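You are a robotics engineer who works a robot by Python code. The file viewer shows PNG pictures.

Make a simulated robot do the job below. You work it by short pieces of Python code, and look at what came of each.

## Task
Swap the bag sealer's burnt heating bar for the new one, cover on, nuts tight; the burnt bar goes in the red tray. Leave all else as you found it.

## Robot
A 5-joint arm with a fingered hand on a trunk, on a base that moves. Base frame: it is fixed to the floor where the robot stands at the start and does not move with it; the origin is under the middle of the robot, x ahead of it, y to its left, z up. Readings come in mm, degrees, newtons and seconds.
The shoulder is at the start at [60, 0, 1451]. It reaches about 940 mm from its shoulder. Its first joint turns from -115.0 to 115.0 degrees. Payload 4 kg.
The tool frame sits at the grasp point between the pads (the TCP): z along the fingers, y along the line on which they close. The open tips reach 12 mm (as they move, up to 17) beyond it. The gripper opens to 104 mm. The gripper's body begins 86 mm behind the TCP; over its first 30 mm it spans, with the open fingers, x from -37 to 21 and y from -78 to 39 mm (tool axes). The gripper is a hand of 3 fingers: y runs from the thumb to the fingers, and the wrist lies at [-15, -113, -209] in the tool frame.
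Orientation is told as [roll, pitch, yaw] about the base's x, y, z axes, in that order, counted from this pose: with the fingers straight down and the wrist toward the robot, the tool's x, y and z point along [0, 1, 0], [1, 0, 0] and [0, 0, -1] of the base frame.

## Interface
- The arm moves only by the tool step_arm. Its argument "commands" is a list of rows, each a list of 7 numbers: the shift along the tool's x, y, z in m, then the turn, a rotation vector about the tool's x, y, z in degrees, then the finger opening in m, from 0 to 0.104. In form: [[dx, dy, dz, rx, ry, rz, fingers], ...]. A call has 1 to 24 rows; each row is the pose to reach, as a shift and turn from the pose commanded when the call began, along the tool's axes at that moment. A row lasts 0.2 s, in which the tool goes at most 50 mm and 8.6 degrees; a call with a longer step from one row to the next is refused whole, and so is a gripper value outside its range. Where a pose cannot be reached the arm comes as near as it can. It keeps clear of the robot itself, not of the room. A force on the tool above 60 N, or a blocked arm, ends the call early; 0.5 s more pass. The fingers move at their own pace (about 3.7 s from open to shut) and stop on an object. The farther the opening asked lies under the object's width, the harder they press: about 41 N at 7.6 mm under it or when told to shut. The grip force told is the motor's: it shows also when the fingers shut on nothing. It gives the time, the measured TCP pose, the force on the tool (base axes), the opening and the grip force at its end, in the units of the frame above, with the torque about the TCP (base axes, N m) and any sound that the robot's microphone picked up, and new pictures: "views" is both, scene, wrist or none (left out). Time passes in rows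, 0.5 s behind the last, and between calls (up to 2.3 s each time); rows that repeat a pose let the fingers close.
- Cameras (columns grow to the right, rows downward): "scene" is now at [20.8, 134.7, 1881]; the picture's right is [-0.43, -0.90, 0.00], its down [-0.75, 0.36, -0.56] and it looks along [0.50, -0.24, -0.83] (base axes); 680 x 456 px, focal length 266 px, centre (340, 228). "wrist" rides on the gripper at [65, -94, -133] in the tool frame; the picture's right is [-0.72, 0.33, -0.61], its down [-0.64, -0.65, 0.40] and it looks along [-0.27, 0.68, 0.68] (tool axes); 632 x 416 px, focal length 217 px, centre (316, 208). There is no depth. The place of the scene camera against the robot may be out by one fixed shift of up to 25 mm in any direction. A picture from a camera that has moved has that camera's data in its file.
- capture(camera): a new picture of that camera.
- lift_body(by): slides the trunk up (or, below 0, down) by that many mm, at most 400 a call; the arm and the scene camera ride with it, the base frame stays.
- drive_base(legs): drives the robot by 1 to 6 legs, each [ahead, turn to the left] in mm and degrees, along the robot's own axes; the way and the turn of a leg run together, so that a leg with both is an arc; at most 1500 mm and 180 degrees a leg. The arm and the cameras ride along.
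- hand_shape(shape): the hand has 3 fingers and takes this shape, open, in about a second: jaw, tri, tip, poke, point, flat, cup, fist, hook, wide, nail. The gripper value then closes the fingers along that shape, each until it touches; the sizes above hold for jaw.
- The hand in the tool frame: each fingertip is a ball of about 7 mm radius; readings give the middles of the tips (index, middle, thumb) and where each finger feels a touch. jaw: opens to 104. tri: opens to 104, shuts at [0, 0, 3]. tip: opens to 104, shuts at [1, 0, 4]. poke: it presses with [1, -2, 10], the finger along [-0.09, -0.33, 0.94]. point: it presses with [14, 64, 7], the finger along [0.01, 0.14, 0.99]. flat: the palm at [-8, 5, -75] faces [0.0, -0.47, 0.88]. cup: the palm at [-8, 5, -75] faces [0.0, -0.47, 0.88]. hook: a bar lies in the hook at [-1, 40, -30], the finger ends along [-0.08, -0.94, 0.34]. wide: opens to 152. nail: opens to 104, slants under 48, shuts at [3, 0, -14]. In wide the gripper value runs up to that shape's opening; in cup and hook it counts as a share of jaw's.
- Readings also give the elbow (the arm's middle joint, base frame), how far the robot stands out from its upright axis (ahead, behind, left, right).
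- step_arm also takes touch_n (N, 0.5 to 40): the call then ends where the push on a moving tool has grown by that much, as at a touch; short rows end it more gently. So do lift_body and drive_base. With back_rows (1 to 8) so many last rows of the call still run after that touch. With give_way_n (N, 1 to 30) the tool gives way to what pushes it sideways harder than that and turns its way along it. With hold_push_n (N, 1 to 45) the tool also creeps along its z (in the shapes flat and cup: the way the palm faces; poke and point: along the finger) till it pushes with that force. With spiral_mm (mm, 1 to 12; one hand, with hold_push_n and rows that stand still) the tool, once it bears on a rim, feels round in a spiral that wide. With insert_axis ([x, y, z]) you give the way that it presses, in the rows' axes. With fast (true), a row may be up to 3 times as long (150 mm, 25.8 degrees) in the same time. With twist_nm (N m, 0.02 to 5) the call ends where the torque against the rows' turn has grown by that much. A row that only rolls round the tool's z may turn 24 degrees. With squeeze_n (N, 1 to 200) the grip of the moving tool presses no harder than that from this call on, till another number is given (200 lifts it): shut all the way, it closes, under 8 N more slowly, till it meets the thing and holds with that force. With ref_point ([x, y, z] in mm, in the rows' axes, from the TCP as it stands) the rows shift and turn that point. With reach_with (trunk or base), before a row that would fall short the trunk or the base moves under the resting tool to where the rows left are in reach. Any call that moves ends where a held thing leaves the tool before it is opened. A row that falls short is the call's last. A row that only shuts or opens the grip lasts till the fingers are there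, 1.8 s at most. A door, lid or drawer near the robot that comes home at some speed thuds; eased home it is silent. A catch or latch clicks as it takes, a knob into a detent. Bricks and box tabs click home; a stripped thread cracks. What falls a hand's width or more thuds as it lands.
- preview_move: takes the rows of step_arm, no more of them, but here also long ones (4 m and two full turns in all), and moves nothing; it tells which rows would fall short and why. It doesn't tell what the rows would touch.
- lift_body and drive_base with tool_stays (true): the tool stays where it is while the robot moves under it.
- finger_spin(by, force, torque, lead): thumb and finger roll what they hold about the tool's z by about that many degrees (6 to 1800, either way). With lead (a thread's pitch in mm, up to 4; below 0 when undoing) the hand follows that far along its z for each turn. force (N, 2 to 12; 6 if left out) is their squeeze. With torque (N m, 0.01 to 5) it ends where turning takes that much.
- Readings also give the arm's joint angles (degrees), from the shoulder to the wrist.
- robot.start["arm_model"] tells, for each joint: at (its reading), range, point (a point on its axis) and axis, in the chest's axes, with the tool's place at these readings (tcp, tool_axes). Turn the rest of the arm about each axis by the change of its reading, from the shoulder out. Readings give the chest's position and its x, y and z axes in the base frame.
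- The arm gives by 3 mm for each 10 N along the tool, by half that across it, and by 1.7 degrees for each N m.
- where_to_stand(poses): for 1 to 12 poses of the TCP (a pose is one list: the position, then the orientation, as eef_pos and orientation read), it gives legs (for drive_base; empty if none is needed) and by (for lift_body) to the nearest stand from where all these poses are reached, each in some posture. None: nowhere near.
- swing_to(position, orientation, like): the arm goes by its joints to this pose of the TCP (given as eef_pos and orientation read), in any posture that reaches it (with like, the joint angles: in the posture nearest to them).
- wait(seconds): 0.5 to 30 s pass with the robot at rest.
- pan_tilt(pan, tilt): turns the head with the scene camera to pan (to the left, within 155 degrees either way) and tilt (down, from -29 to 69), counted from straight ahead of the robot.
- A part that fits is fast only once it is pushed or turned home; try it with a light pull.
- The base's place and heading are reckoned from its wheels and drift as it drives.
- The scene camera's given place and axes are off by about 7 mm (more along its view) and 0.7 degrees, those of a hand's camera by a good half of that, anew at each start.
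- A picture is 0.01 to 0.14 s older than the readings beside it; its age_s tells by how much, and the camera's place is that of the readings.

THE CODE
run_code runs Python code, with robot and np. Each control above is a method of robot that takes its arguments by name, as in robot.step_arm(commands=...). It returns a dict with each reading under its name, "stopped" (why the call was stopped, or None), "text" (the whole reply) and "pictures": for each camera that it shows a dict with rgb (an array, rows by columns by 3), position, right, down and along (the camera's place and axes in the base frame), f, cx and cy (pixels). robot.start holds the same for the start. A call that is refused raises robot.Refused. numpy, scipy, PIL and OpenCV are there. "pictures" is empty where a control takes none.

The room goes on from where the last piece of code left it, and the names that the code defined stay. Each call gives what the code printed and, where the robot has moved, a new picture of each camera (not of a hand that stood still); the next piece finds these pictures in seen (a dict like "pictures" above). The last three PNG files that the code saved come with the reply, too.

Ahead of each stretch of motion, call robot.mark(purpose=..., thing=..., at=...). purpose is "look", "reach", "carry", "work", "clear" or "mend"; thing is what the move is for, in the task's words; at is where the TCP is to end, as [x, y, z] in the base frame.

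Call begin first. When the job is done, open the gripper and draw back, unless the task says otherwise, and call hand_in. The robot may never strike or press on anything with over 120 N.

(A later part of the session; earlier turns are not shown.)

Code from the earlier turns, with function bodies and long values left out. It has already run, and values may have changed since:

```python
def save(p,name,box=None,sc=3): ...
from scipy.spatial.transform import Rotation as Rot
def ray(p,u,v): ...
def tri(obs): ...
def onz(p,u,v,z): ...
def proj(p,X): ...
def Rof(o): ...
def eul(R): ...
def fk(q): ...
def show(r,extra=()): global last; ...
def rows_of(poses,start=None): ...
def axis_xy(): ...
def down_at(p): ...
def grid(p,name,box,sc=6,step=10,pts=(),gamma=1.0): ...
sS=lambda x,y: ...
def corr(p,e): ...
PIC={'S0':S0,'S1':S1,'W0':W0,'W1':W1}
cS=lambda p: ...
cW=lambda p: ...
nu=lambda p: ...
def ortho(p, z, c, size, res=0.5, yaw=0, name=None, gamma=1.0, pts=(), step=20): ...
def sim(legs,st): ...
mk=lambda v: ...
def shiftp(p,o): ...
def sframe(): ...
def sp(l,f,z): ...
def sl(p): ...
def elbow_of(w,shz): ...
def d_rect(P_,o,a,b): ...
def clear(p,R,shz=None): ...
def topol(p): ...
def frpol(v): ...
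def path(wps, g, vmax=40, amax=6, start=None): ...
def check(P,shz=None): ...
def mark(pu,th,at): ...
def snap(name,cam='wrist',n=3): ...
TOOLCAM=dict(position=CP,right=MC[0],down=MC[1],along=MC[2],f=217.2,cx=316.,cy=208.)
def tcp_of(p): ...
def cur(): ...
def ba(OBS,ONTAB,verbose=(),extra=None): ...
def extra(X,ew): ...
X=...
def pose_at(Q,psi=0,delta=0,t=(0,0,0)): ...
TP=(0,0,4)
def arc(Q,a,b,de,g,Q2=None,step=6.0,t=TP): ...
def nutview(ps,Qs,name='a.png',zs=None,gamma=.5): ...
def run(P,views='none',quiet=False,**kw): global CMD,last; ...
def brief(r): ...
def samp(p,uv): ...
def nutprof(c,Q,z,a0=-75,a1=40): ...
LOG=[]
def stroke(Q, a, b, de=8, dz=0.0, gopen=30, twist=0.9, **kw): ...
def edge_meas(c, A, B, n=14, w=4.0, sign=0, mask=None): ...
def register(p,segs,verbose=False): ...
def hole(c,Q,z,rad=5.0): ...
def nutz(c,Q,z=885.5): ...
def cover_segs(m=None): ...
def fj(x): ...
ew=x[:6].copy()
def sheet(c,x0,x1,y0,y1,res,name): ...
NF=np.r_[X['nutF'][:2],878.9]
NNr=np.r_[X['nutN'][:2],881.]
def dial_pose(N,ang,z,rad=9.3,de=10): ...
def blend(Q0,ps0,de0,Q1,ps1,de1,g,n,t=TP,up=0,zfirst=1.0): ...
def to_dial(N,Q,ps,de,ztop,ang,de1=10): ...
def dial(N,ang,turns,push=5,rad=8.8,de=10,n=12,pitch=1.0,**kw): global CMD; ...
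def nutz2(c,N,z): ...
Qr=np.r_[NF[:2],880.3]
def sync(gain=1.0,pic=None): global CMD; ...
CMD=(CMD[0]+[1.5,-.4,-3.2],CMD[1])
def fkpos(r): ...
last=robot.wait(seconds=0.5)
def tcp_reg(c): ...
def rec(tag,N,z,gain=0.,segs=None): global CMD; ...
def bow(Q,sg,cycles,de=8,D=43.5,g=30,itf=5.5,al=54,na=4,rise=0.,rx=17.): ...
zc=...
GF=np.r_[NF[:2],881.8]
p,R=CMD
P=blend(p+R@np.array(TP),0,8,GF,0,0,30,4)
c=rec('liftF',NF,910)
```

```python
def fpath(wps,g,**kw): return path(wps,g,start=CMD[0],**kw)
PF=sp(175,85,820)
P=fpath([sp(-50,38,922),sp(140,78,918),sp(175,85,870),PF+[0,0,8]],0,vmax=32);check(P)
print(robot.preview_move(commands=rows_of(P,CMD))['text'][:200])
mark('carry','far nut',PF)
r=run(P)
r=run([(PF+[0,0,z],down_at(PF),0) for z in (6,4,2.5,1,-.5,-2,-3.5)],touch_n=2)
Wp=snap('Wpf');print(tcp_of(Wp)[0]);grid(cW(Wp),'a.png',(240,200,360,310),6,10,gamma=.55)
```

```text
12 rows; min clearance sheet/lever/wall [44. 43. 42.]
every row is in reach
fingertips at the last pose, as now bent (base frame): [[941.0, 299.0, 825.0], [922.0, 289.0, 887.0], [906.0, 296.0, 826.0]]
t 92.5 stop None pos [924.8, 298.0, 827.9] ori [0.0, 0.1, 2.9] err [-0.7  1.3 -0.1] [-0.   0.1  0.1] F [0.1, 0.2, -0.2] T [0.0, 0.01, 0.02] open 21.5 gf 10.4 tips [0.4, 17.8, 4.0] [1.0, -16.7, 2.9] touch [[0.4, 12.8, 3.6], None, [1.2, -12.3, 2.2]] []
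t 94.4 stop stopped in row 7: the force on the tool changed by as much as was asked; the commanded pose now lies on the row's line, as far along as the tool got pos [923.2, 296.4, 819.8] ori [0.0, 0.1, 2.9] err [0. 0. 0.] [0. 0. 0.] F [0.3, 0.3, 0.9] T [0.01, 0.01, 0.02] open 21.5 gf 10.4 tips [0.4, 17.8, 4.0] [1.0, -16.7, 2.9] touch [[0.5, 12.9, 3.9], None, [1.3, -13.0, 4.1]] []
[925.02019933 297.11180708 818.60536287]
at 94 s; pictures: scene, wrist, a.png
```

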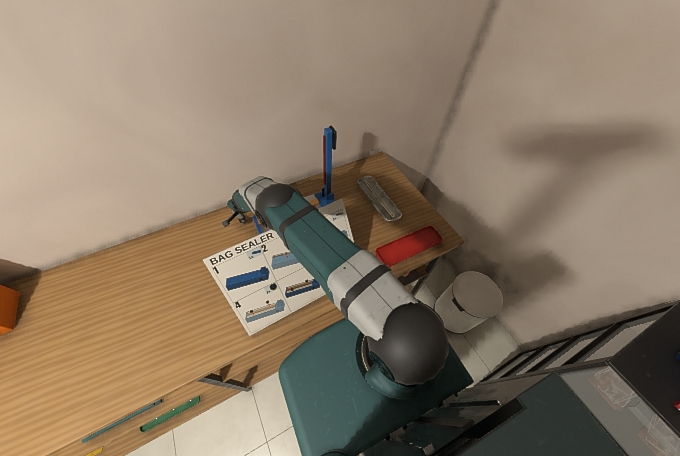

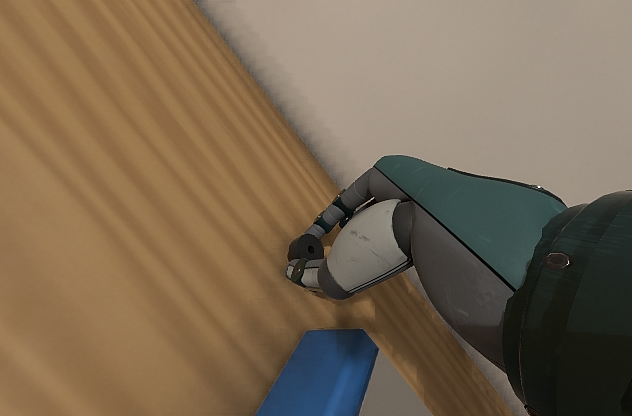

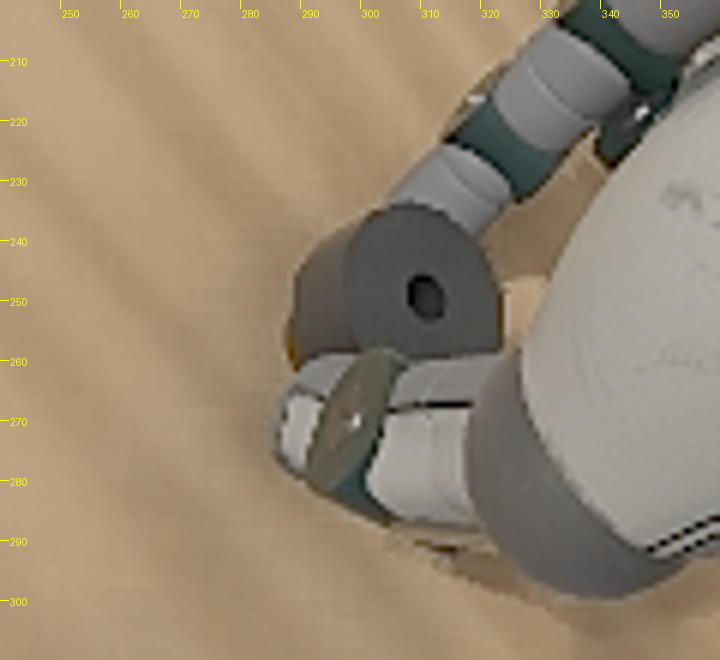

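```python
def run(P,views='none',quiet=False,**kw):
    global CMD,last
    for i in range(0,len(P),24):
        Pi=P[i:i+24];old=CMD
        r=robot.step_arm(commands=rows_of(Pi,CMD),views=views if i+24>=len(P) else 'none',**kw);last=r
        if not r['stopped']: CMD=Pi[-1][:2]
        else:
            p,R=cur();pc,Rc=tcp_of(robot.capture(camera='wrist')['pictures']['wrist']);p=(p+2*pc)/3;best=None;Q=[old]+[a[:2] for a in Pi]
            for (pa,Ra),(pb,Rb) in zip(Q,Q[1:]):
                w=Rot.from_matrix(Ra.T@Rb).as_rotvec()
                for u in np.linspace(0,1,21):
                    pp=pa+(pb-pa)*u;RR=Ra@Rot.from_rotvec(w*u).as_matrix();d=np.linalg.norm(pp-p)**2+(4*np.degrees(Rot.from_matrix(RR.T@R).magnitude()))**2
                    if best is None or d<best[0]: best=(d,pp,RR)
            CMD=best[1:]
        if not quiet or r['stopped']: brief(r)
        if r['stopped']: break
    return r
PF[2]=819.1;CMD=(PF.copy(),down_at(PF));S5=snap('S5','scene')
mark('clear','far nut',PF+[0,0,40])
r=run([(*CMD,36),(*CMD,36)]+[(PF+[0,0,z],CMD[1],36) for z in (6,20,40)])
Wp=snap('Wpf2');c=cW(Wp);print('parked far nut',hole(c,PF,822.6),PF);grid(c,'a.png',(240,200,360,310),6,10,gamma=.55)
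T=np.r_[NNr[:2],915]
P=fpath([sp(165,75,905),sp(100,5,925),T],34,vmax=32);check(P);mark('reach','near nut',T-[0,0,28])
r=run(P);c=rec('overN',NNr,886,gain=.8)
GN=np.r_[NNr[:2],882.8]
P=blend(T-[0,0,4],0,0,GN,-8,.5,32,5);check(P);r=run(P,touch_n=3);c=rec('atN',NNr,886,gain=.6)
grid(c,'b.png',(260,200,360,300),7,10,pts=[X['nutN']],gamma=.55)
```

```text
t 96.5 stop None pos [925.9, 299.2, 859.6] ori [0.0, 0.0, 2.9] err [0.4 2.5 0.5] [0.  0.  0.1] F [-0.3, 0.5, 0.7] T [0.03, 0.02, 0.0] open 37.1 gf 0.2 tips [0.1, 24.4, 4.3] [0.3, -25.8, 3.5] touch None []
parked far nut [925.94754625 297.50219172] [925.52564693 296.72878773 819.1       ]
8 rows; min clearance sheet/lever/wall [ 33. 170.  43.]
t 98.6 stop None pos [788.6, 213.2, 915.5] ori [-0.2, 0.1, -4.5] err [-1.3  0.6  0.5] [-0.2  0.1  0.1] F [0.8, -0.1, 1.0] T [0.0, 0.0, 0.01] open 35.3 gf 0.1 tips [-0.1, 24.0, 3.8] [0.2, -24.9, 3.4] touch None []
    overN (np.float64(886.32), array([-0.2 , -0.24])) reg err [-0.5  0.7  0.2] cam err [-0.5  0.6  0.1]
5 rows; min clearance sheet/lever/wall [ 16. 165. 159.]
t 100.2 stop None pos [789.5, 211.8, 888.7] ori [5.9, 0.5, -13.1] err [-0.3 -0.4  1.9] [-0.1  0.   0.1] F [0.4, 0.3, 0.5] T [0.0, -0.01, -0.02] open 29.5 gf 0.0 tips [0.5, 23.0, 4.2] [-0.4, -23.1, 3.1] touch None []
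    atN (np.float64(886.2), array([-0.12, -0.13])) reg err [0.  0.4 0.7] cam err [0.4 0.2 0.8]
at 100 s; pictures: scene, wrist, a.png, b.png
```

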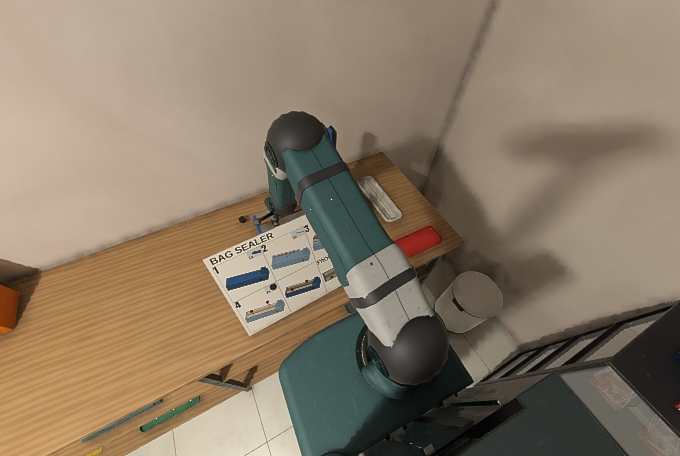

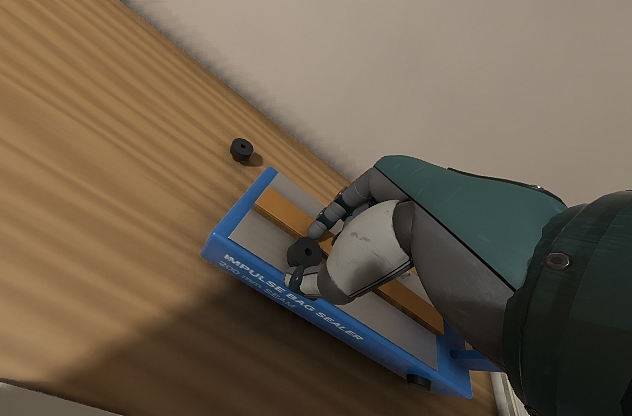

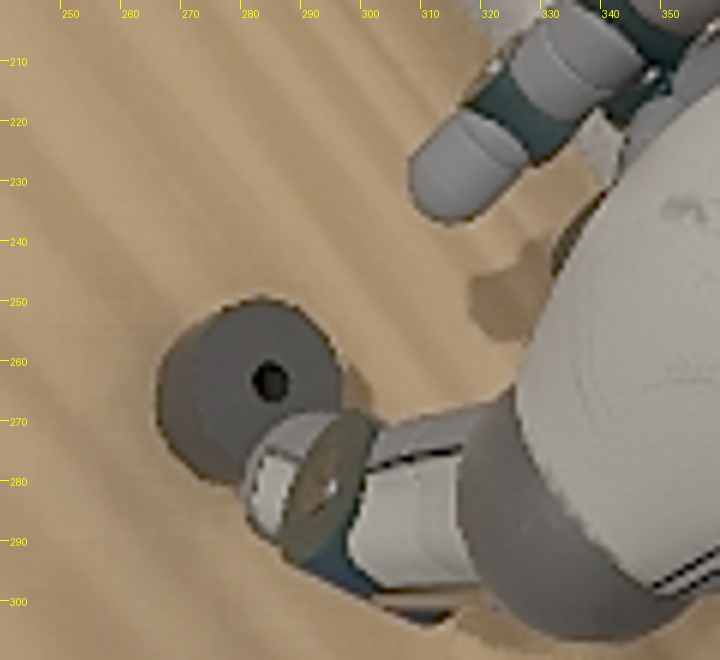

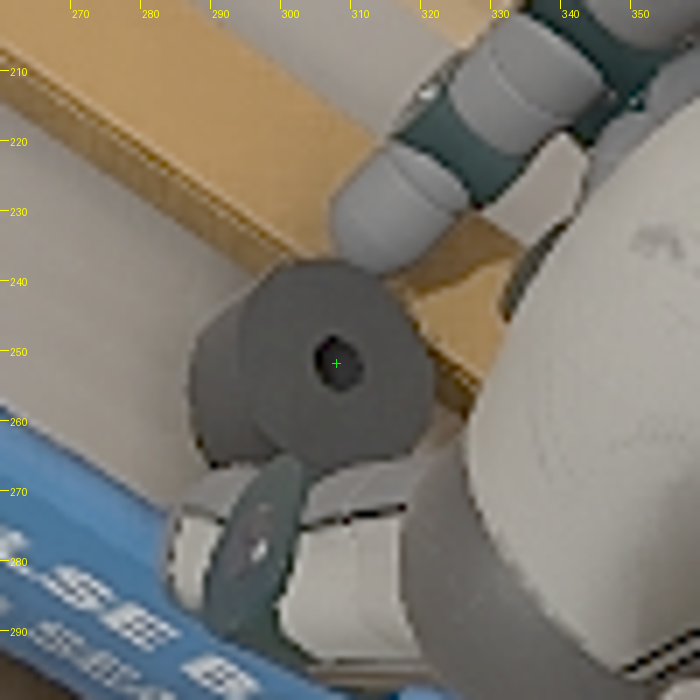

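```python
print('phase0',nutprof(c,NNr,886.1)[1:3]);GN[2]=882.4
mark('work','near nut',pose_at(GN,18,.5,TP)[0])
P=[(*pose_at(GN,-8,.5,TP),32),(*pose_at(GN,-8,.5,TP),0)]+arc(GN,-8,18,.5,0,step=5);check(P)
r=run(P,squeeze_n=15,twist_nm=.9);c=rec('n1',NNr,886);print(nutprof(c,NNr,886.1)[1:3])
for i in range(2):
    r=stroke(GN,-8,18,de=.5,twist=None);c=rec('n2',NNr,886);print(nutprof(c,NNr,886.1)[1:3])
grid(c,'b.png',(260,200,360,300),7,10,pts=[X['nutN']],gamma=.55)
```

```text
phase0 (np.float64(21.50377594114707), np.float64(0.2119797785180891))
9 rows; min clearance sheet/lever/wall [ 14. 165. 159.]
t 102.8 stop None pos [788.8, 212.9, 885.9] ori [-14.1, 0.6, 14.9] err [-0.8 -0.6 -0.4] [-0.1  0.1 -0. ] F [-1.1, 0.5, 0.4] T [0.04, -0.02, 0.0] open 22.7 gf 8.1 tips [0.5, 19.0, 4.5] [1.4, -19.1, 2.4] touch [[-1.0, 12.6, 4.2], None, [0.2, -12.5, 3.5]] []
    n1 (np.float64(886.08), array([-0.15, -0.25])) reg err [-0.   0.2 -0.1] cam err [ 0.5 -1.  -1.3]
(np.float64(6.751886241513816), np.float64(0.3529694930008076))
t 107.0 stop None pos [788.9, 212.0, 885.5] ori [-14.3, 0.7, 15.1] err [-0.7 -1.5 -0.8] [-0.3  0.1  0.2] F [0.2, -2.2, 1.2] T [0.0, 0.02, -0.03] open 20.6 gf 14.8 tips [0.4, 16.8, 3.7] [1.0, -16.7, 2.6] touch [[-0.1, 12.7, 4.6], None, [1.6, -11.8, 3.9]] []
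    n2 (np.float64(886.11), array([-0.08, -0.14])) reg err [ 0.1 -0.5 -0.3] cam err [ 0.1 -1.1 -0.9]
(np.float64(7.831117517307471), np.float64(0.38791942329043505))
t 111.2 stop None pos [789.2, 211.9, 885.5] ori [-14.3, 0.6, 15.2] err [-0.4 -1.6 -0.8] [-0.3  0.   0.3] F [0.5, -0.3, 1.0] T [0.05, -0.03, -0.02] open 20.9 gf 6.5 tips [0.0, 17.7, 4.1] [-0.2, -18.8, 3.1] touch [[1.3, 12.6, 4.3], None, [-1.5, -13.5, 3.0]] []
    n2 (np.float64(886.33), array([-0.11, -0.19])) reg err [ 0.3 -0.5 -0.1] cam err [ 0.2 -0.1 -1. ]
(np.float64(4.891884727264431), np.float64(0.5040171700861956))
at 111 s; pictures: scene, wrist, b.png
```

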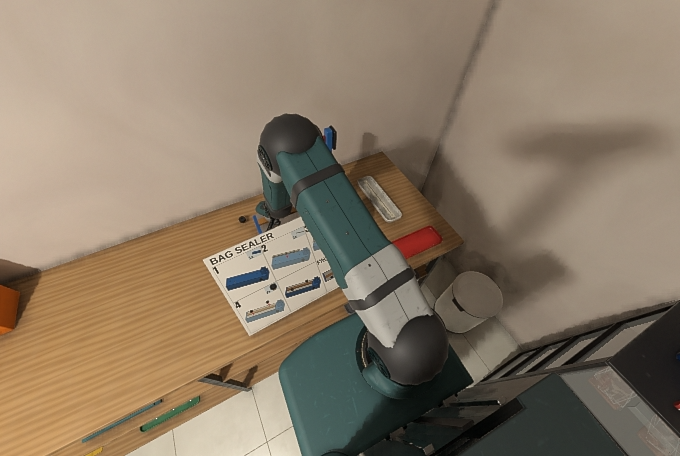

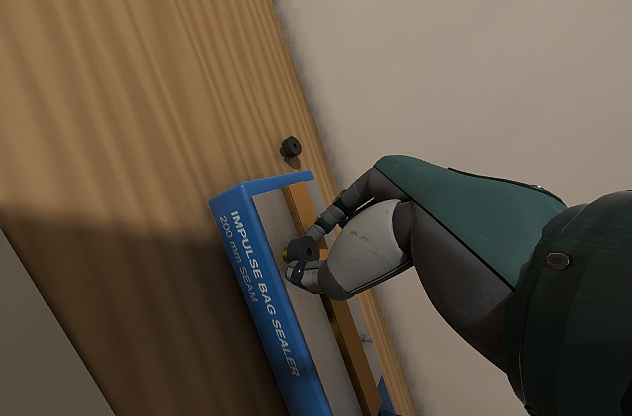

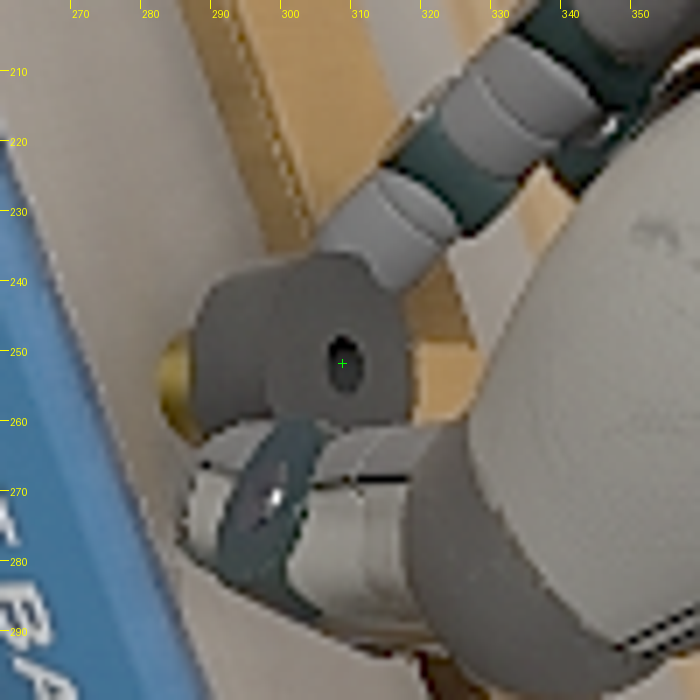

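```python
Qr=np.r_[NNr[:2],883.3];zc=886.3
kw=dict(de=1.5,D=41.5,g=28,al=52)
B=bow(Qr,1,2,rise=.2,**kw);check(B)
P=[(*CMD,28)]+blend(GN,18,.5,Qr,0,1.5,28,3)
mark('work','near nut',B[-1][0])
r=run(P,quiet=True)
for i in range(4):
    r=run(bow(Qr,1,2,rise=.1,**kw));c=rec('b',NNr,zc+.8,gain=.4);z2,off=nutz(c,NNr,zc+.8);dz=z2-zc;zc=z2
    if dz<.3 or zc>889.3 or r['stopped']: break
grid(c,'a.png',(260,200,360,300),7,10,pts=[X['nutN']],gamma=.55)
```

```text
24 rows; min clearance sheet/lever/wall [ 13. 154. 142.]
t 118.4 stop None pos [787.7, 196.6, 886.8] ori [-0.2, 1.6, -5.9] err [-1.  -0.6 -0.6] [-0.2  0.1  0.2] F [-0.6, -0.4, -0.6] T [0.0, 0.04, 0.0] open 27.0 gf 0.1 tips [0.0, 19.6, 3.7] [-1.9, -18.5, 3.0] touch None []
    b (np.float64(887.11), array([-0.08, -0.12])) reg err [ 0.1 -1.  -0.5] cam err [ 1.2 -2.  -0.6]
t 123.7 stop None pos [788.3, 195.4, 889.0] ori [-0.1, 1.6, -6.0] err [-0.4 -1.8  1.6] [-0.1  0.1  0.1] F [-0.3, -0.5, -0.6] T [0.01, -0.02, -0.03] open 25.4 gf 0.0 tips [0.0, 20.8, 3.8] [-1.9, -18.5, 3.0] touch None []
    b (np.float64(888.16), array([-0.1 , -0.15])) reg err [ 0.3 -0.5  1.1] cam err [ 1.3 -1.5  1. ]
t 129.0 stop None pos [787.8, 196.0, 888.7] ori [-0.2, 1.5, -6.0] err [-0.9 -1.2  1.3] [-0.2  0.   0.1] F [-0.2, 0.3, -0.6] T [0.0, -0.01, -0.02] open 27.4 gf 0.1 tips [0.6, 19.9, 3.2] [-0.9, -20.2, 2.3] touch None []
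    b (np.float64(889.1), array([-0.04, -0.06])) reg err [-0.5 -0.7  1. ] cam err [-1.  -2.2 -0. ]
t 134.3 stop None pos [787.4, 198.3, 886.2] ori [-0.3, 1.4, -5.7] err [-1.3  1.1 -1.2] [-0.3 -0.1  0.4] F [-0.7, 0.2, 0.6] T [-0.04, -0.01, -0.04] open 27.2 gf 0.0 tips [-0.2, 21.1, 3.7] [-2.4, -19.8, 2.8] touch None []
    b (np.float64(889.26), array([-0.15, -0.22])) reg err [-0.5  0.7 -0.8] cam err [-1.   0.  -1.5]
at 134 s; pictures: scene, wrist, a.png
```

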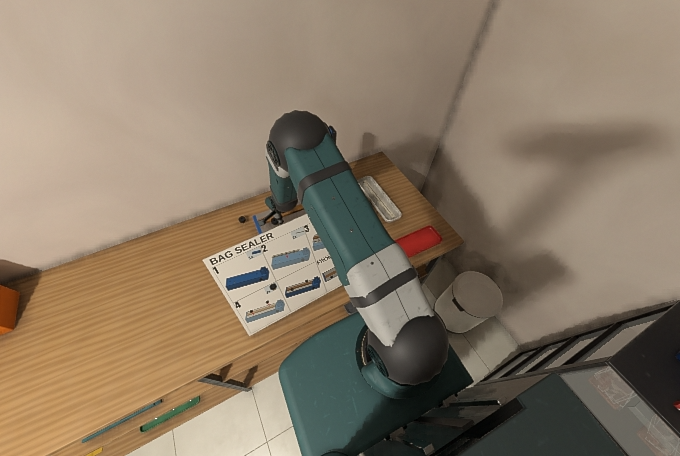

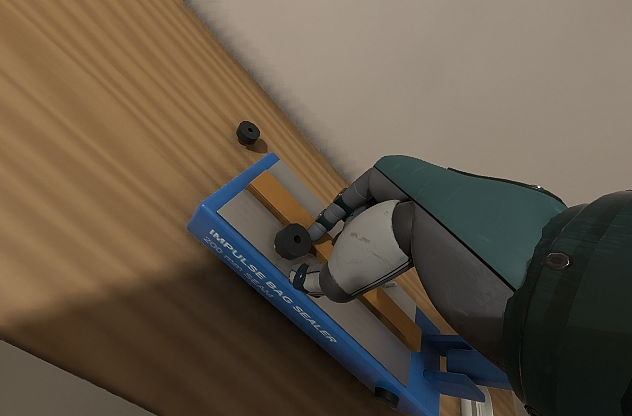

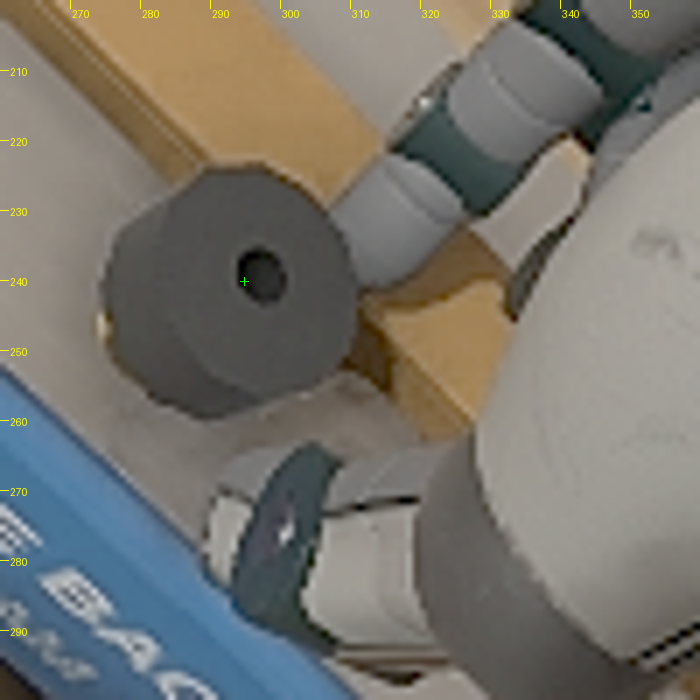

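```python
GN2=np.r_[NNr[:2],883.3];p,R=CMD
mark('reach','near nut',pose_at(GN2,0,0,TP)[0])
P=blend(p+R@np.array(TP),0,1.5,GN2,0,0,28,3);P+=[(*P[-1][:2],0),(*P[-1][:2],0)]
r=run(P,squeeze_n=10);GRIPN=rec('gripN',NNr,889.2)
mark('carry','near nut',pose_at(GN2+[0,0,22],0,0,TP)[0])
r=run([(*pose_at(GN2+[0,0,k],0,0,TP),0) for k in (2,4,7,10,14,18,22)],touch_n=4);LIFTN=c=rec('liftN',NNr,911)
grid(c,'a.png',(240,200,360,310),6,10,pts=[np.r_[NNr[:2],862.5]],gamma=.55)
PN=sp(220,70,820)
if not r['stopped'] and r['opening']>18:
    P=fpath([sp(80,-12,922),sp(185,60,915),sp(220,70,870),PN+[0,0,6]],0,vmax=32);check(P)
    mark('carry','near nut',PN);r=run(P)
    r=run([(PN+[0,0,z],down_at(PN),0) for z in (4,2.5,1,-.5,-2,-3.5)],touch_n=2);print(CMD[0])
```

```text
t 137.3 stop None pos [788.7, 212.3, 887.0] ori [0.0, 0.0, -4.7] err [-1.2 -0.3 -0.3] [ 0.   0.  -0.1] F [-1.11, 0.43, -0.11] T [-0.01, 0.0, 0.0] open 21.1 gf 10.1 tips [-0.3, 17.1, 4.2] [0.3, -18.1, 2.7] touch [[0.2, 12.7, 3.7], None, [0.5, -12.8, 3.6]] []
    gripN (np.float64(889.22), array([-0.2 , -0.24])) reg err [ 0.3  0.7 -1. ] cam err [ 2.2  0.2 -1.4]
t 138.3 stop stopped in row 3: the force on the tool changed by as much as was asked; the commanded pose now lies on the row's line, as far along as the tool got pos [789.1, 212.1, 887.5] ori [0.0, 0.0, -4.7] err [-0.8 -0.5  0.2] [ 0.   0.  -0.1] F [-0.5, 0.5, 0.1] T [-0.02, 0.0, 0.01] open 20.7 gf 9.9 tips [-0.3, 17.1, 4.2] [0.3, -18.1, 2.7] touch [[-0.5, 12.0, 3.8], None, [0.3, -12.8, 2.8]] []
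    liftN (np.float64(908.45), array([2.43, 3.21])) reg err [ 0.9  0.5 -0.5] cam err [ 2.6 -0.  -0.9]
at 138 s; pictures: scene, wrist, a.png
```

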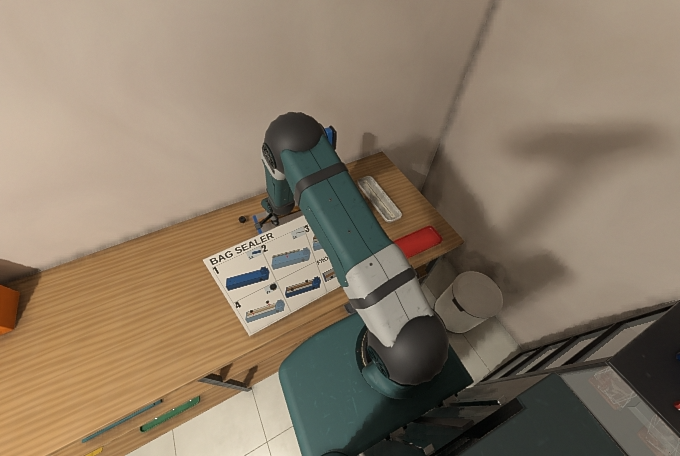

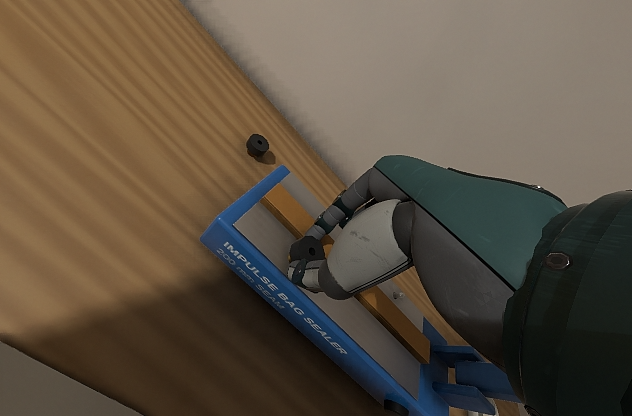

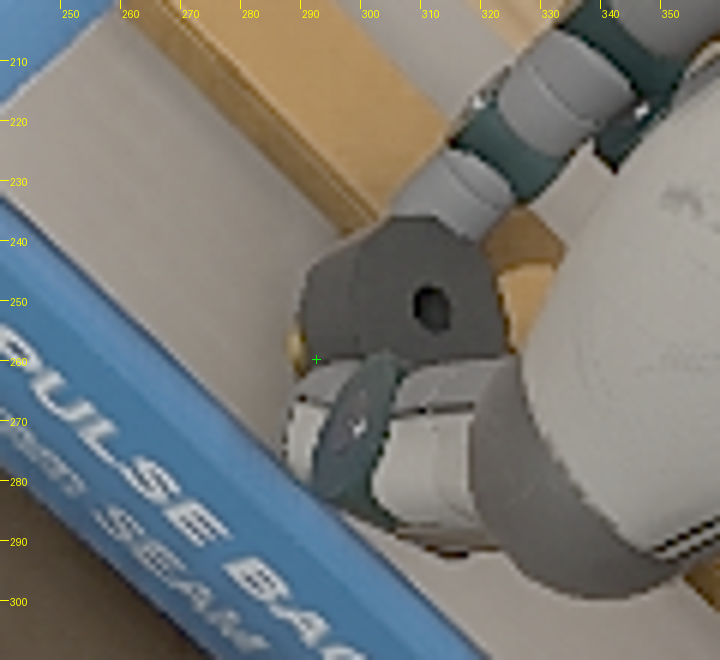

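```python
print(nutz(c,NNr,889.2))
mark('work','near nut',pose_at(GN2,16,0,TP)[0])
r=run(arc(GN2,0,16,0,0,Q2=GN2+[0,0,.6],step=5));c=rec('n',NNr,889.3)
r=run([(*pose_at(GN2+[0,0,k],16,0,TP),0) for k in (2,4,7,10,14,18,22)],touch_n=4);LIFTN=c=rec('liftN',NNr,889.3 if r['stopped'] else 911)
grid(c,'a.png',(240,200,360,310),6,10,pts=[np.r_[NNr[:2],862.5]],gamma=.55)
```

```text
(np.float64(890.6), array([-0.08, -0.1 ]))
t 139.7 stop None pos [788.5, 213.2, 888.4] ori [-12.8, 0.0, 12.8] err [-1.2 -0.2  0.6] [-0.3 -0.1  0.1] F [-2.3, 1.5, 0.3] T [0.0, 0.03, 0.01] open 20.7 gf 10.1 tips [-0.3, 17.1, 4.2] [0.3, -18.1, 2.7] touch [[-0.2, 11.9, 4.9], None, [0.4, -13.6, 2.5]] []
    n (np.float64(891.29), array([0.08, 0.12])) reg err [0.6 0.3 0.2] cam err [ 0.5 -0.5  0.1]
t 141.6 stop None pos [789.1, 212.9, 907.9] ori [-12.8, 0.0, 12.7] err [-0.6 -0.5 -1.3] [-0.3 -0.1 -0. ] F [0.2, -0.3, -0.5] T [-0.01, 0.01, -0.06] open 20.7 gf 10.0 tips [-0.3, 17.1, 4.2] [0.3, -18.1, 2.7] touch [[0.2, 12.9, 3.9], None, [1.5, -12.2, 3.1]] []
    liftN (np.float64(911.03), array([0.25, 0.41])) reg err [ 0.2  0.1 -1. ] cam err [ 0.2 -0.2 -1.8]
at 142 s; pictures: scene, wrist, a.png
```

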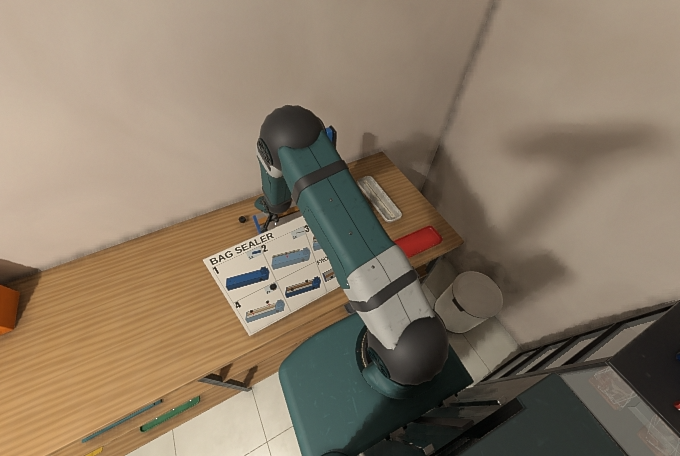

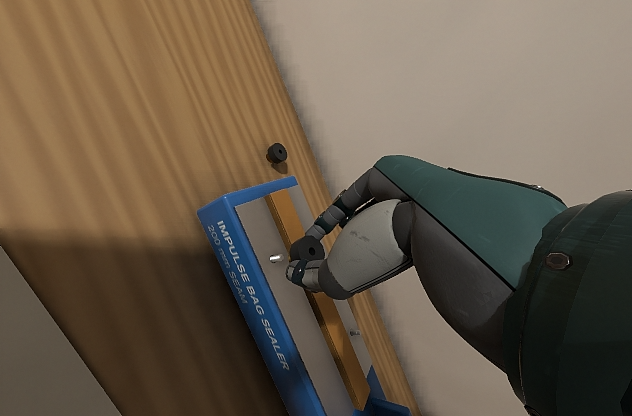

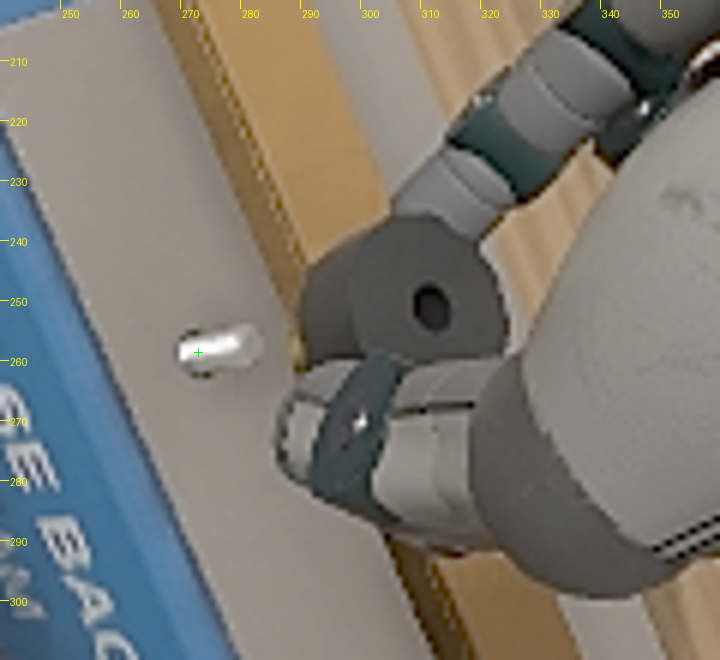

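```python
def gpath(wps,g,psis,des=None,t=TP,**kw):
    # path of the tool point t through wps; psi (and delta) blend between the given key values
    p,R=CMD;P=path(wps,g,start=p+R@np.array(t),**kw);n=len(P);des=des or [0,0]
    u=np.arange(1,n+1)/n
    ps=np.interp(u,np.linspace(0,1,len(psis)),psis);de=np.interp(u,np.linspace(0,1,len(des)),des)
    return [(*pose_at(q[0],a,b,t),g) for q,a,b in zip(P,ps,de)]
P=gpath([sp(80,-12,920),sp(185,60,912),sp(220,70,866),PN+[0,0,2]],0,[16,0,0]);check(P)
mark('carry','near nut',PN);r=run(P)
r=run([(PN+[0,0,z],down_at(PN),0) for z in (4,2.5,1,-.5,-2,-3.5)],touch_n=2);print(CMD[0])
Wp=snap('Wpn');grid(cW(Wp),'a.png',(240,200,400,310),6,10,gamma=.55)
```

```text
8 rows; min clearance sheet/lever/wall [ 27. 182.  57.]
t 143.6 stop None pos [921.6, 345.9, 827.9] ori [-0.1, 0.0, 6.6] err [1.7 2.1 1.9] [-0.1 -0.   0.1] F [0.1, 0.1, -1.1] T [0.0, -0.02, -0.01] open 20.7 gf 9.4 tips [-0.3, 17.1, 4.2] [0.3, -18.1, 2.7] touch [[0.6, 13.9, 3.7], None, [0.2, -12.4, 2.6]] []
t 145.4 stop stopped in row 6: the force on the tool changed by as much as was asked; the commanded pose now lies on the row's line, as far along as the tool got pos [920.2, 343.7, 818.8] ori [-0.1, -0.1, 6.6] err [ 0.3 -0.1 -0.6] [-0.1 -0.1  0.1] F [0.4, 0.0, 0.9] T [0.02, 0.02, 0.01] open 20.9 gf 10.4 tips [-0.3, 17.1, 4.2] [0.3, -18.1, 2.7] touch [[0.5, 13.1, 4.3], None, [0.5, -12.4, 3.2]] []
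[919.85516121 343.82279575 819.35      ]
at 145 s; pictures: scene, wrist, a.png
```

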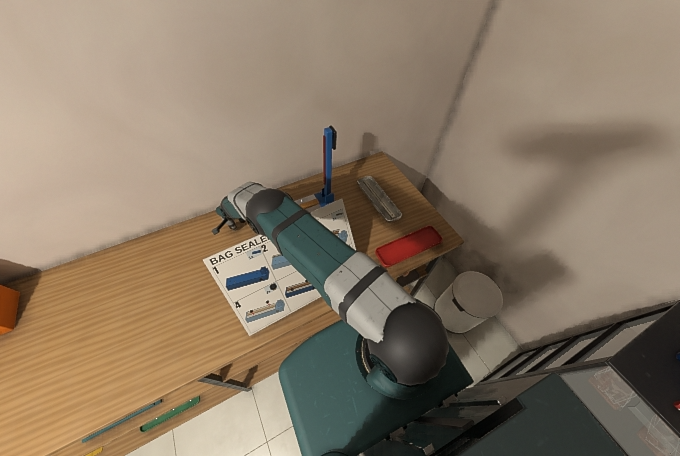

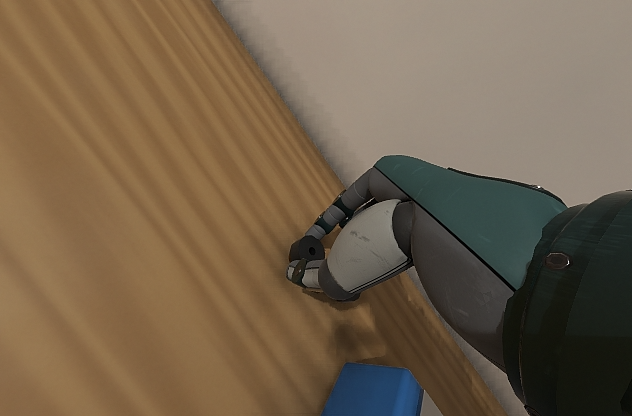

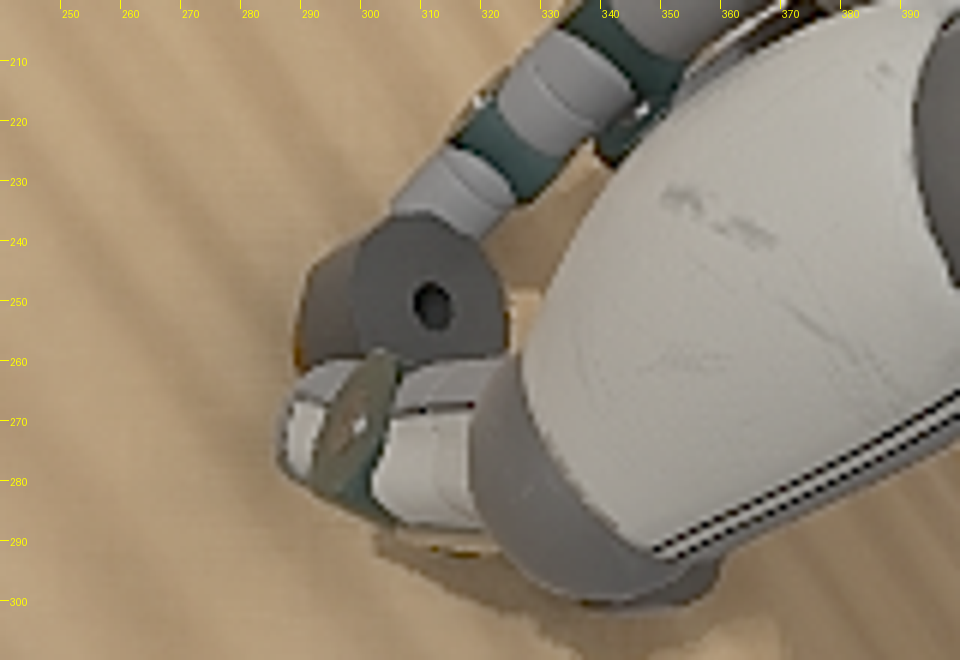

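```python
PN[2]=CMD[0][2]
mark('clear','near nut',PN+[0,0,40])
r=run([(*CMD,36),(*CMD,36)]+[(PN+[0,0,z],CMD[1],36) for z in (6,20,40)])
Wp=snap('Wpn2');c=cW(Wp);PNH=hole(c,PN,822.6);print('parked near nut',PNH,PN);grid(c,'a.png',(240,200,400,340),5,10,gamma=.55)
T=sp(0,0,905)
P=fpath([sp(205,62,905),sp(60,12,925),T],70,vmax=34);check(P);mark('reach','cover',sp(0,0,875))
r=run(P);last=robot.hand_shape(shape='jaw')
c=rec('overC',None,0,gain=.8)
r=run([(sp(0,0,z),down_at(T),g) for z,g in ((903,60),(900,36),(896,36),(892,36),(888,36),(885,36),(883,36))]);c=rec('overC2',None,0,gain=.6)
r=run([(sp(0,0,z),down_at(T),36) for z in (880,878,876.5,875,873.5,872,870.5)],touch_n=2.5);c=rec('atC',None,0);print(CMD[0],r['fingertips'])
grid(c,'b.png',(260,200,360,300),7,10,pts=[sp(0,0,872.9)],gamma=.55)
```

```text
t 147.6 stop None pos [919.6, 344.5, 860.4] ori [-0.1, -0.1, 6.6] err [-0.3  0.7  1. ] [-0.1 -0.1  0.1] F [0.3, 0.2, 1.2] T [-0.02, -0.02, -0.01] open 35.8 gf 0.0 tips [0.3, 24.7, 3.8] [0.7, -25.8, 2.7] touch None []
parked near nut [920.65280977 343.35087602] [919.85516121 343.82279575 819.35      ]
9 rows; min clearance sheet/lever/wall [ 50. 104.  59.]
t 149.7 stop None pos [806.7, 142.2, 904.4] ori [-0.1, -0.1, -10.9] err [-0.5 -0.1 -0.6] [-0.1 -0.1  0. ] F [0.0, 0.6, -0.1] T [0.01, -0.01, -0.03] open 69.5 gf 0.1 tips [0.0, 42.3, 3.9] [0.1, -43.2, 4.1] touch None []
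    overC  reg err [ 0.2 -1.1 -0.6] cam err [-0.2 -1.4 -0.5]
t 152.7 stop None pos [805.8, 143.7, 884.7] ori [-0.1, 0.0, -10.8] err [-1.4  1.4  1.7] [-0.1  0.   0.1] F [0.4, 0.2, -0.3] T [0.01, -0.02, -0.04] open 33.9 gf 0.1 tips [6.3, 23.1, 3.8] [-0.6, -24.3, 2.0] touch None []
    overC2  reg err [0.2 0.6 1.3] cam err [0.2 1.8 1.6]
t 154.4 stop stopped in row 6: the force on the tool changed by as much as was asked; the commanded pose now lies on the row's line, as far along as the tool got pos [806.4, 142.6, 874.0] ori [-0.1, 0.0, -10.9] err [-0.8  0.3  0.6] [-0.1  0.   0. ] F [0.1, 0.0, 0.7] T [0.0, 0.0, -0.02] open 36.2 gf 0.0 tips [5.6, 24.3, 4.3] [-0.1, -26.4, 3.3] touch [[9.7, 25.5, 12.1], None, [3.9, -29.5, 12.2]] []
    atC  reg err [1.2 0.1 1.3] cam err [ 2.5 -2.  -0.4]
[807.15624869 142.33097181 873.35      ] [[5.6, 24.3, 4.3], [-10.6, 24.7, 4.1], [-0.1, -26.4, 3.3]]
at 154 s; pictures: scene, wrist, a.png, b.png
```

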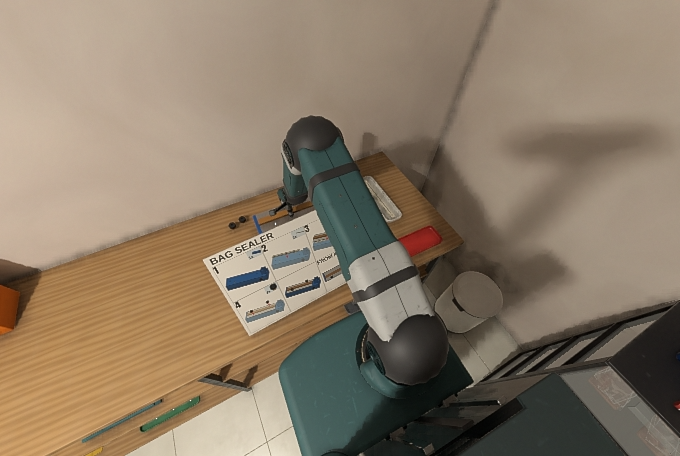

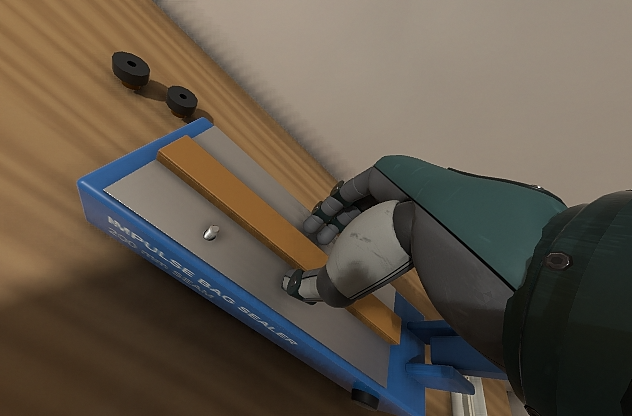

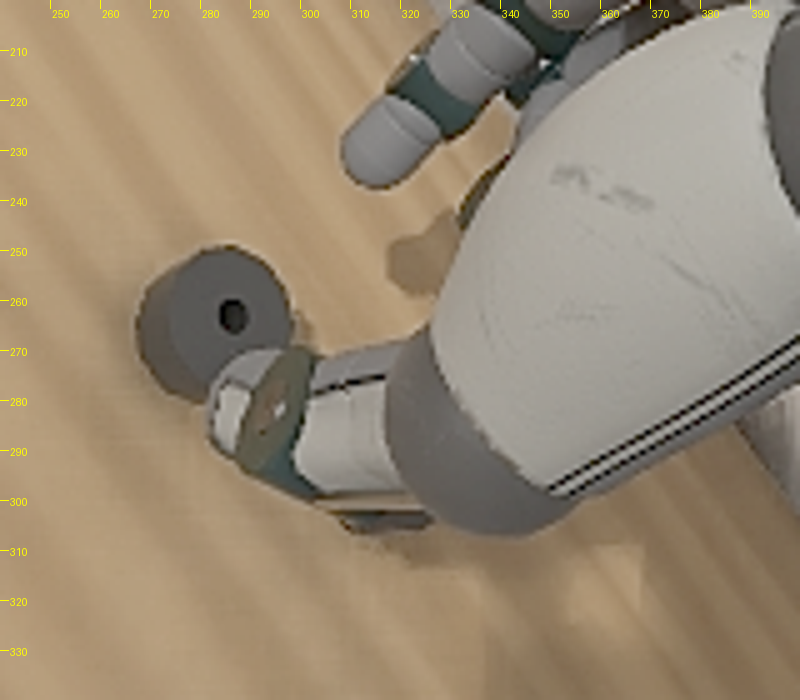

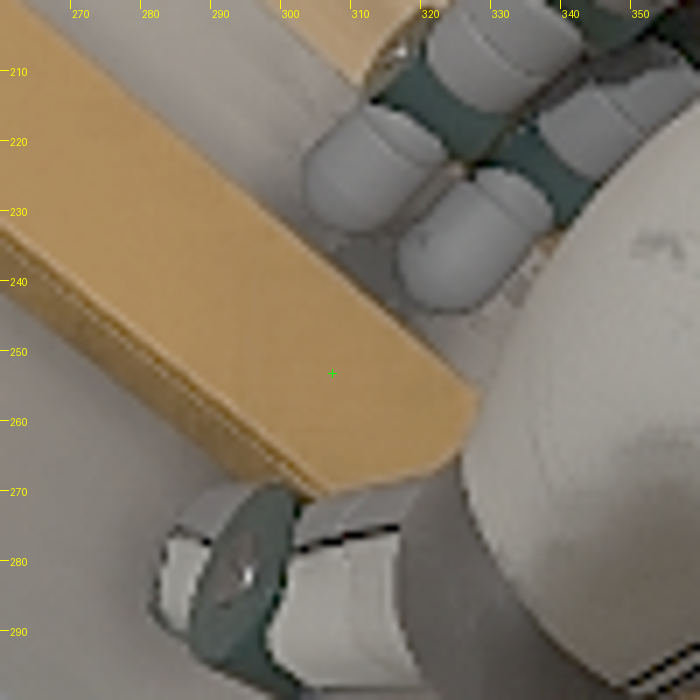

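```python
GC=CMD[0].copy();RC=CMD[1].copy()
r=run([(GC,RC,0),(GC,RC,0),(GC,RC,0)],squeeze_n=18);GRIPC=c=rec('gripC',None,0);print(r['fingertips'])
mark('carry','cover',GC+[0,0,26])
r=run([(GC+[0,0,k],RC,0) for k in (2,4,7,10,14,18,22,26,26,26,26)],touch_n=9);WLC=snap('WliftC');print(r['fingertips'])
```

```text
t 155.9 stop None pos [806.3, 142.6, 873.7] ori [-0.1, 0.0, -10.9] err [-0.9  0.3  0.4] [-0.1  0.   0. ] F [0.13, 0.14, 0.6] T [0.01, -0.01, -0.04] open 20.0 gf 18.5 tips [5.7, 16.5, 4.4] [-0.4, -17.2, 2.2] touch [[7.2, 10.9, 4.2], [-11.1, 10.9, 2.0], [0.1, -13.8, 2.5]] []
    gripC  reg err [1.3 0.1 1. ] cam err [ 2.4 -2.1 -0.6]
[[5.7, 16.5, 4.4], [-11.3, 16.4, 3.2], [-0.4, -17.2, 2.2]]
t 158.3 stop None pos [806.8, 143.5, 900.4] ori [-0.1, 0.0, -10.8] err [-0.4  1.2  1. ] [-0.1  0.   0.1] F [0.23, -0.12, -1.29] T [0.0, 0.01, 0.01] open 20.0 gf 17.9 tips [6.7, 15.6, 4.5] [-0.4, -17.2, 2.2] touch [[8.0, 11.1, 2.8], [-11.3, 11.2, 3.7], [0.1, -12.8, 2.6]] []
[[6.7, 15.6, 4.5], [-11.0, 15.4, 4.4], [-0.4, -17.2, 2.2]]
at 158 s; pictures: scene, wrist
```

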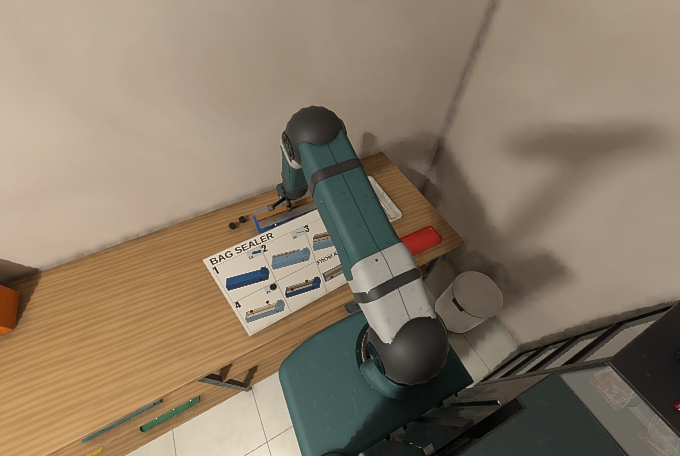

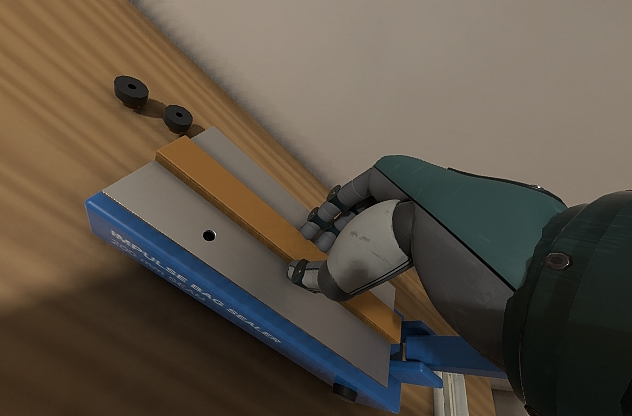

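```python
PC=sp(0,116,813.5)
P=fpath([sp(0,20,905),sp(0,100,900),sp(0,116,870),sp(0,116,840)],0,vmax=22);check(P)
print(robot.preview_move(commands=rows_of(P+[(PC-[0,0,4],down_at(PC),0)],CMD))['text'][:200])
mark('carry','cover',PC);r=run(P,views='wrist');save(r['pictures']['wrist'],'a.png',None,1.5)
r=run([(PC+[0,0,z],down_at(PC),0) for z in (21,16,11,7,4,2.5,1,-.5,-2,-3.5)],touch_n=3);print(CMD[0]);WPC=snap('WparkC')
```

```text
9 rows; min clearance sheet/lever/wall [55. 94. 14.]
every row is in reach
fingertips at the last pose, as now bent (base frame): [[937.0, 124.0, 807.0], [934.0, 106.0, 807.0], [903.0, 123.0, 809.0]]
t 160.6 stop None pos [921.3, 117.4, 841.4] ori [-0.2, 0.0, -10.9] err [ 0.5 -1.7  1.4] [-0.2  0.   0.1] F [0.4, -0.3, -0.9] T [0.01, 0.02, 0.01] open 20.0 gf 17.5 tips [6.7, 15.6, 4.5] [-0.4, -17.2, 2.2] touch [[7.4, 11.6, 4.7], [-11.1, 11.0, 4.9], [-0.2, -12.9, 3.0]] []
t 163.2 stop stopped in row 10: the force on the tool changed by as much as was asked; the commanded pose now lies on the row's line, as far along as the tool got pos [921.6, 118.8, 815.8] ori [-0.1, 0.0, -10.9] err [ 0.8 -0.3  0.2] [-0.1  0.   0.1] F [0.2, -1.1, -0.8] T [-0.01, 0.02, 0.01] open 20.0 gf 18.2 tips [6.7, 15.6, 4.5] [-0.4, -17.2, 2.2] touch [[6.8, 10.9, 3.5], [-11.3, 11.1, 4.5], [0.1, -13.1, 2.7]] []
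[920.79952293 119.06713246 815.625     ]
at 163 s; pictures: scene, wrist, a.png
```

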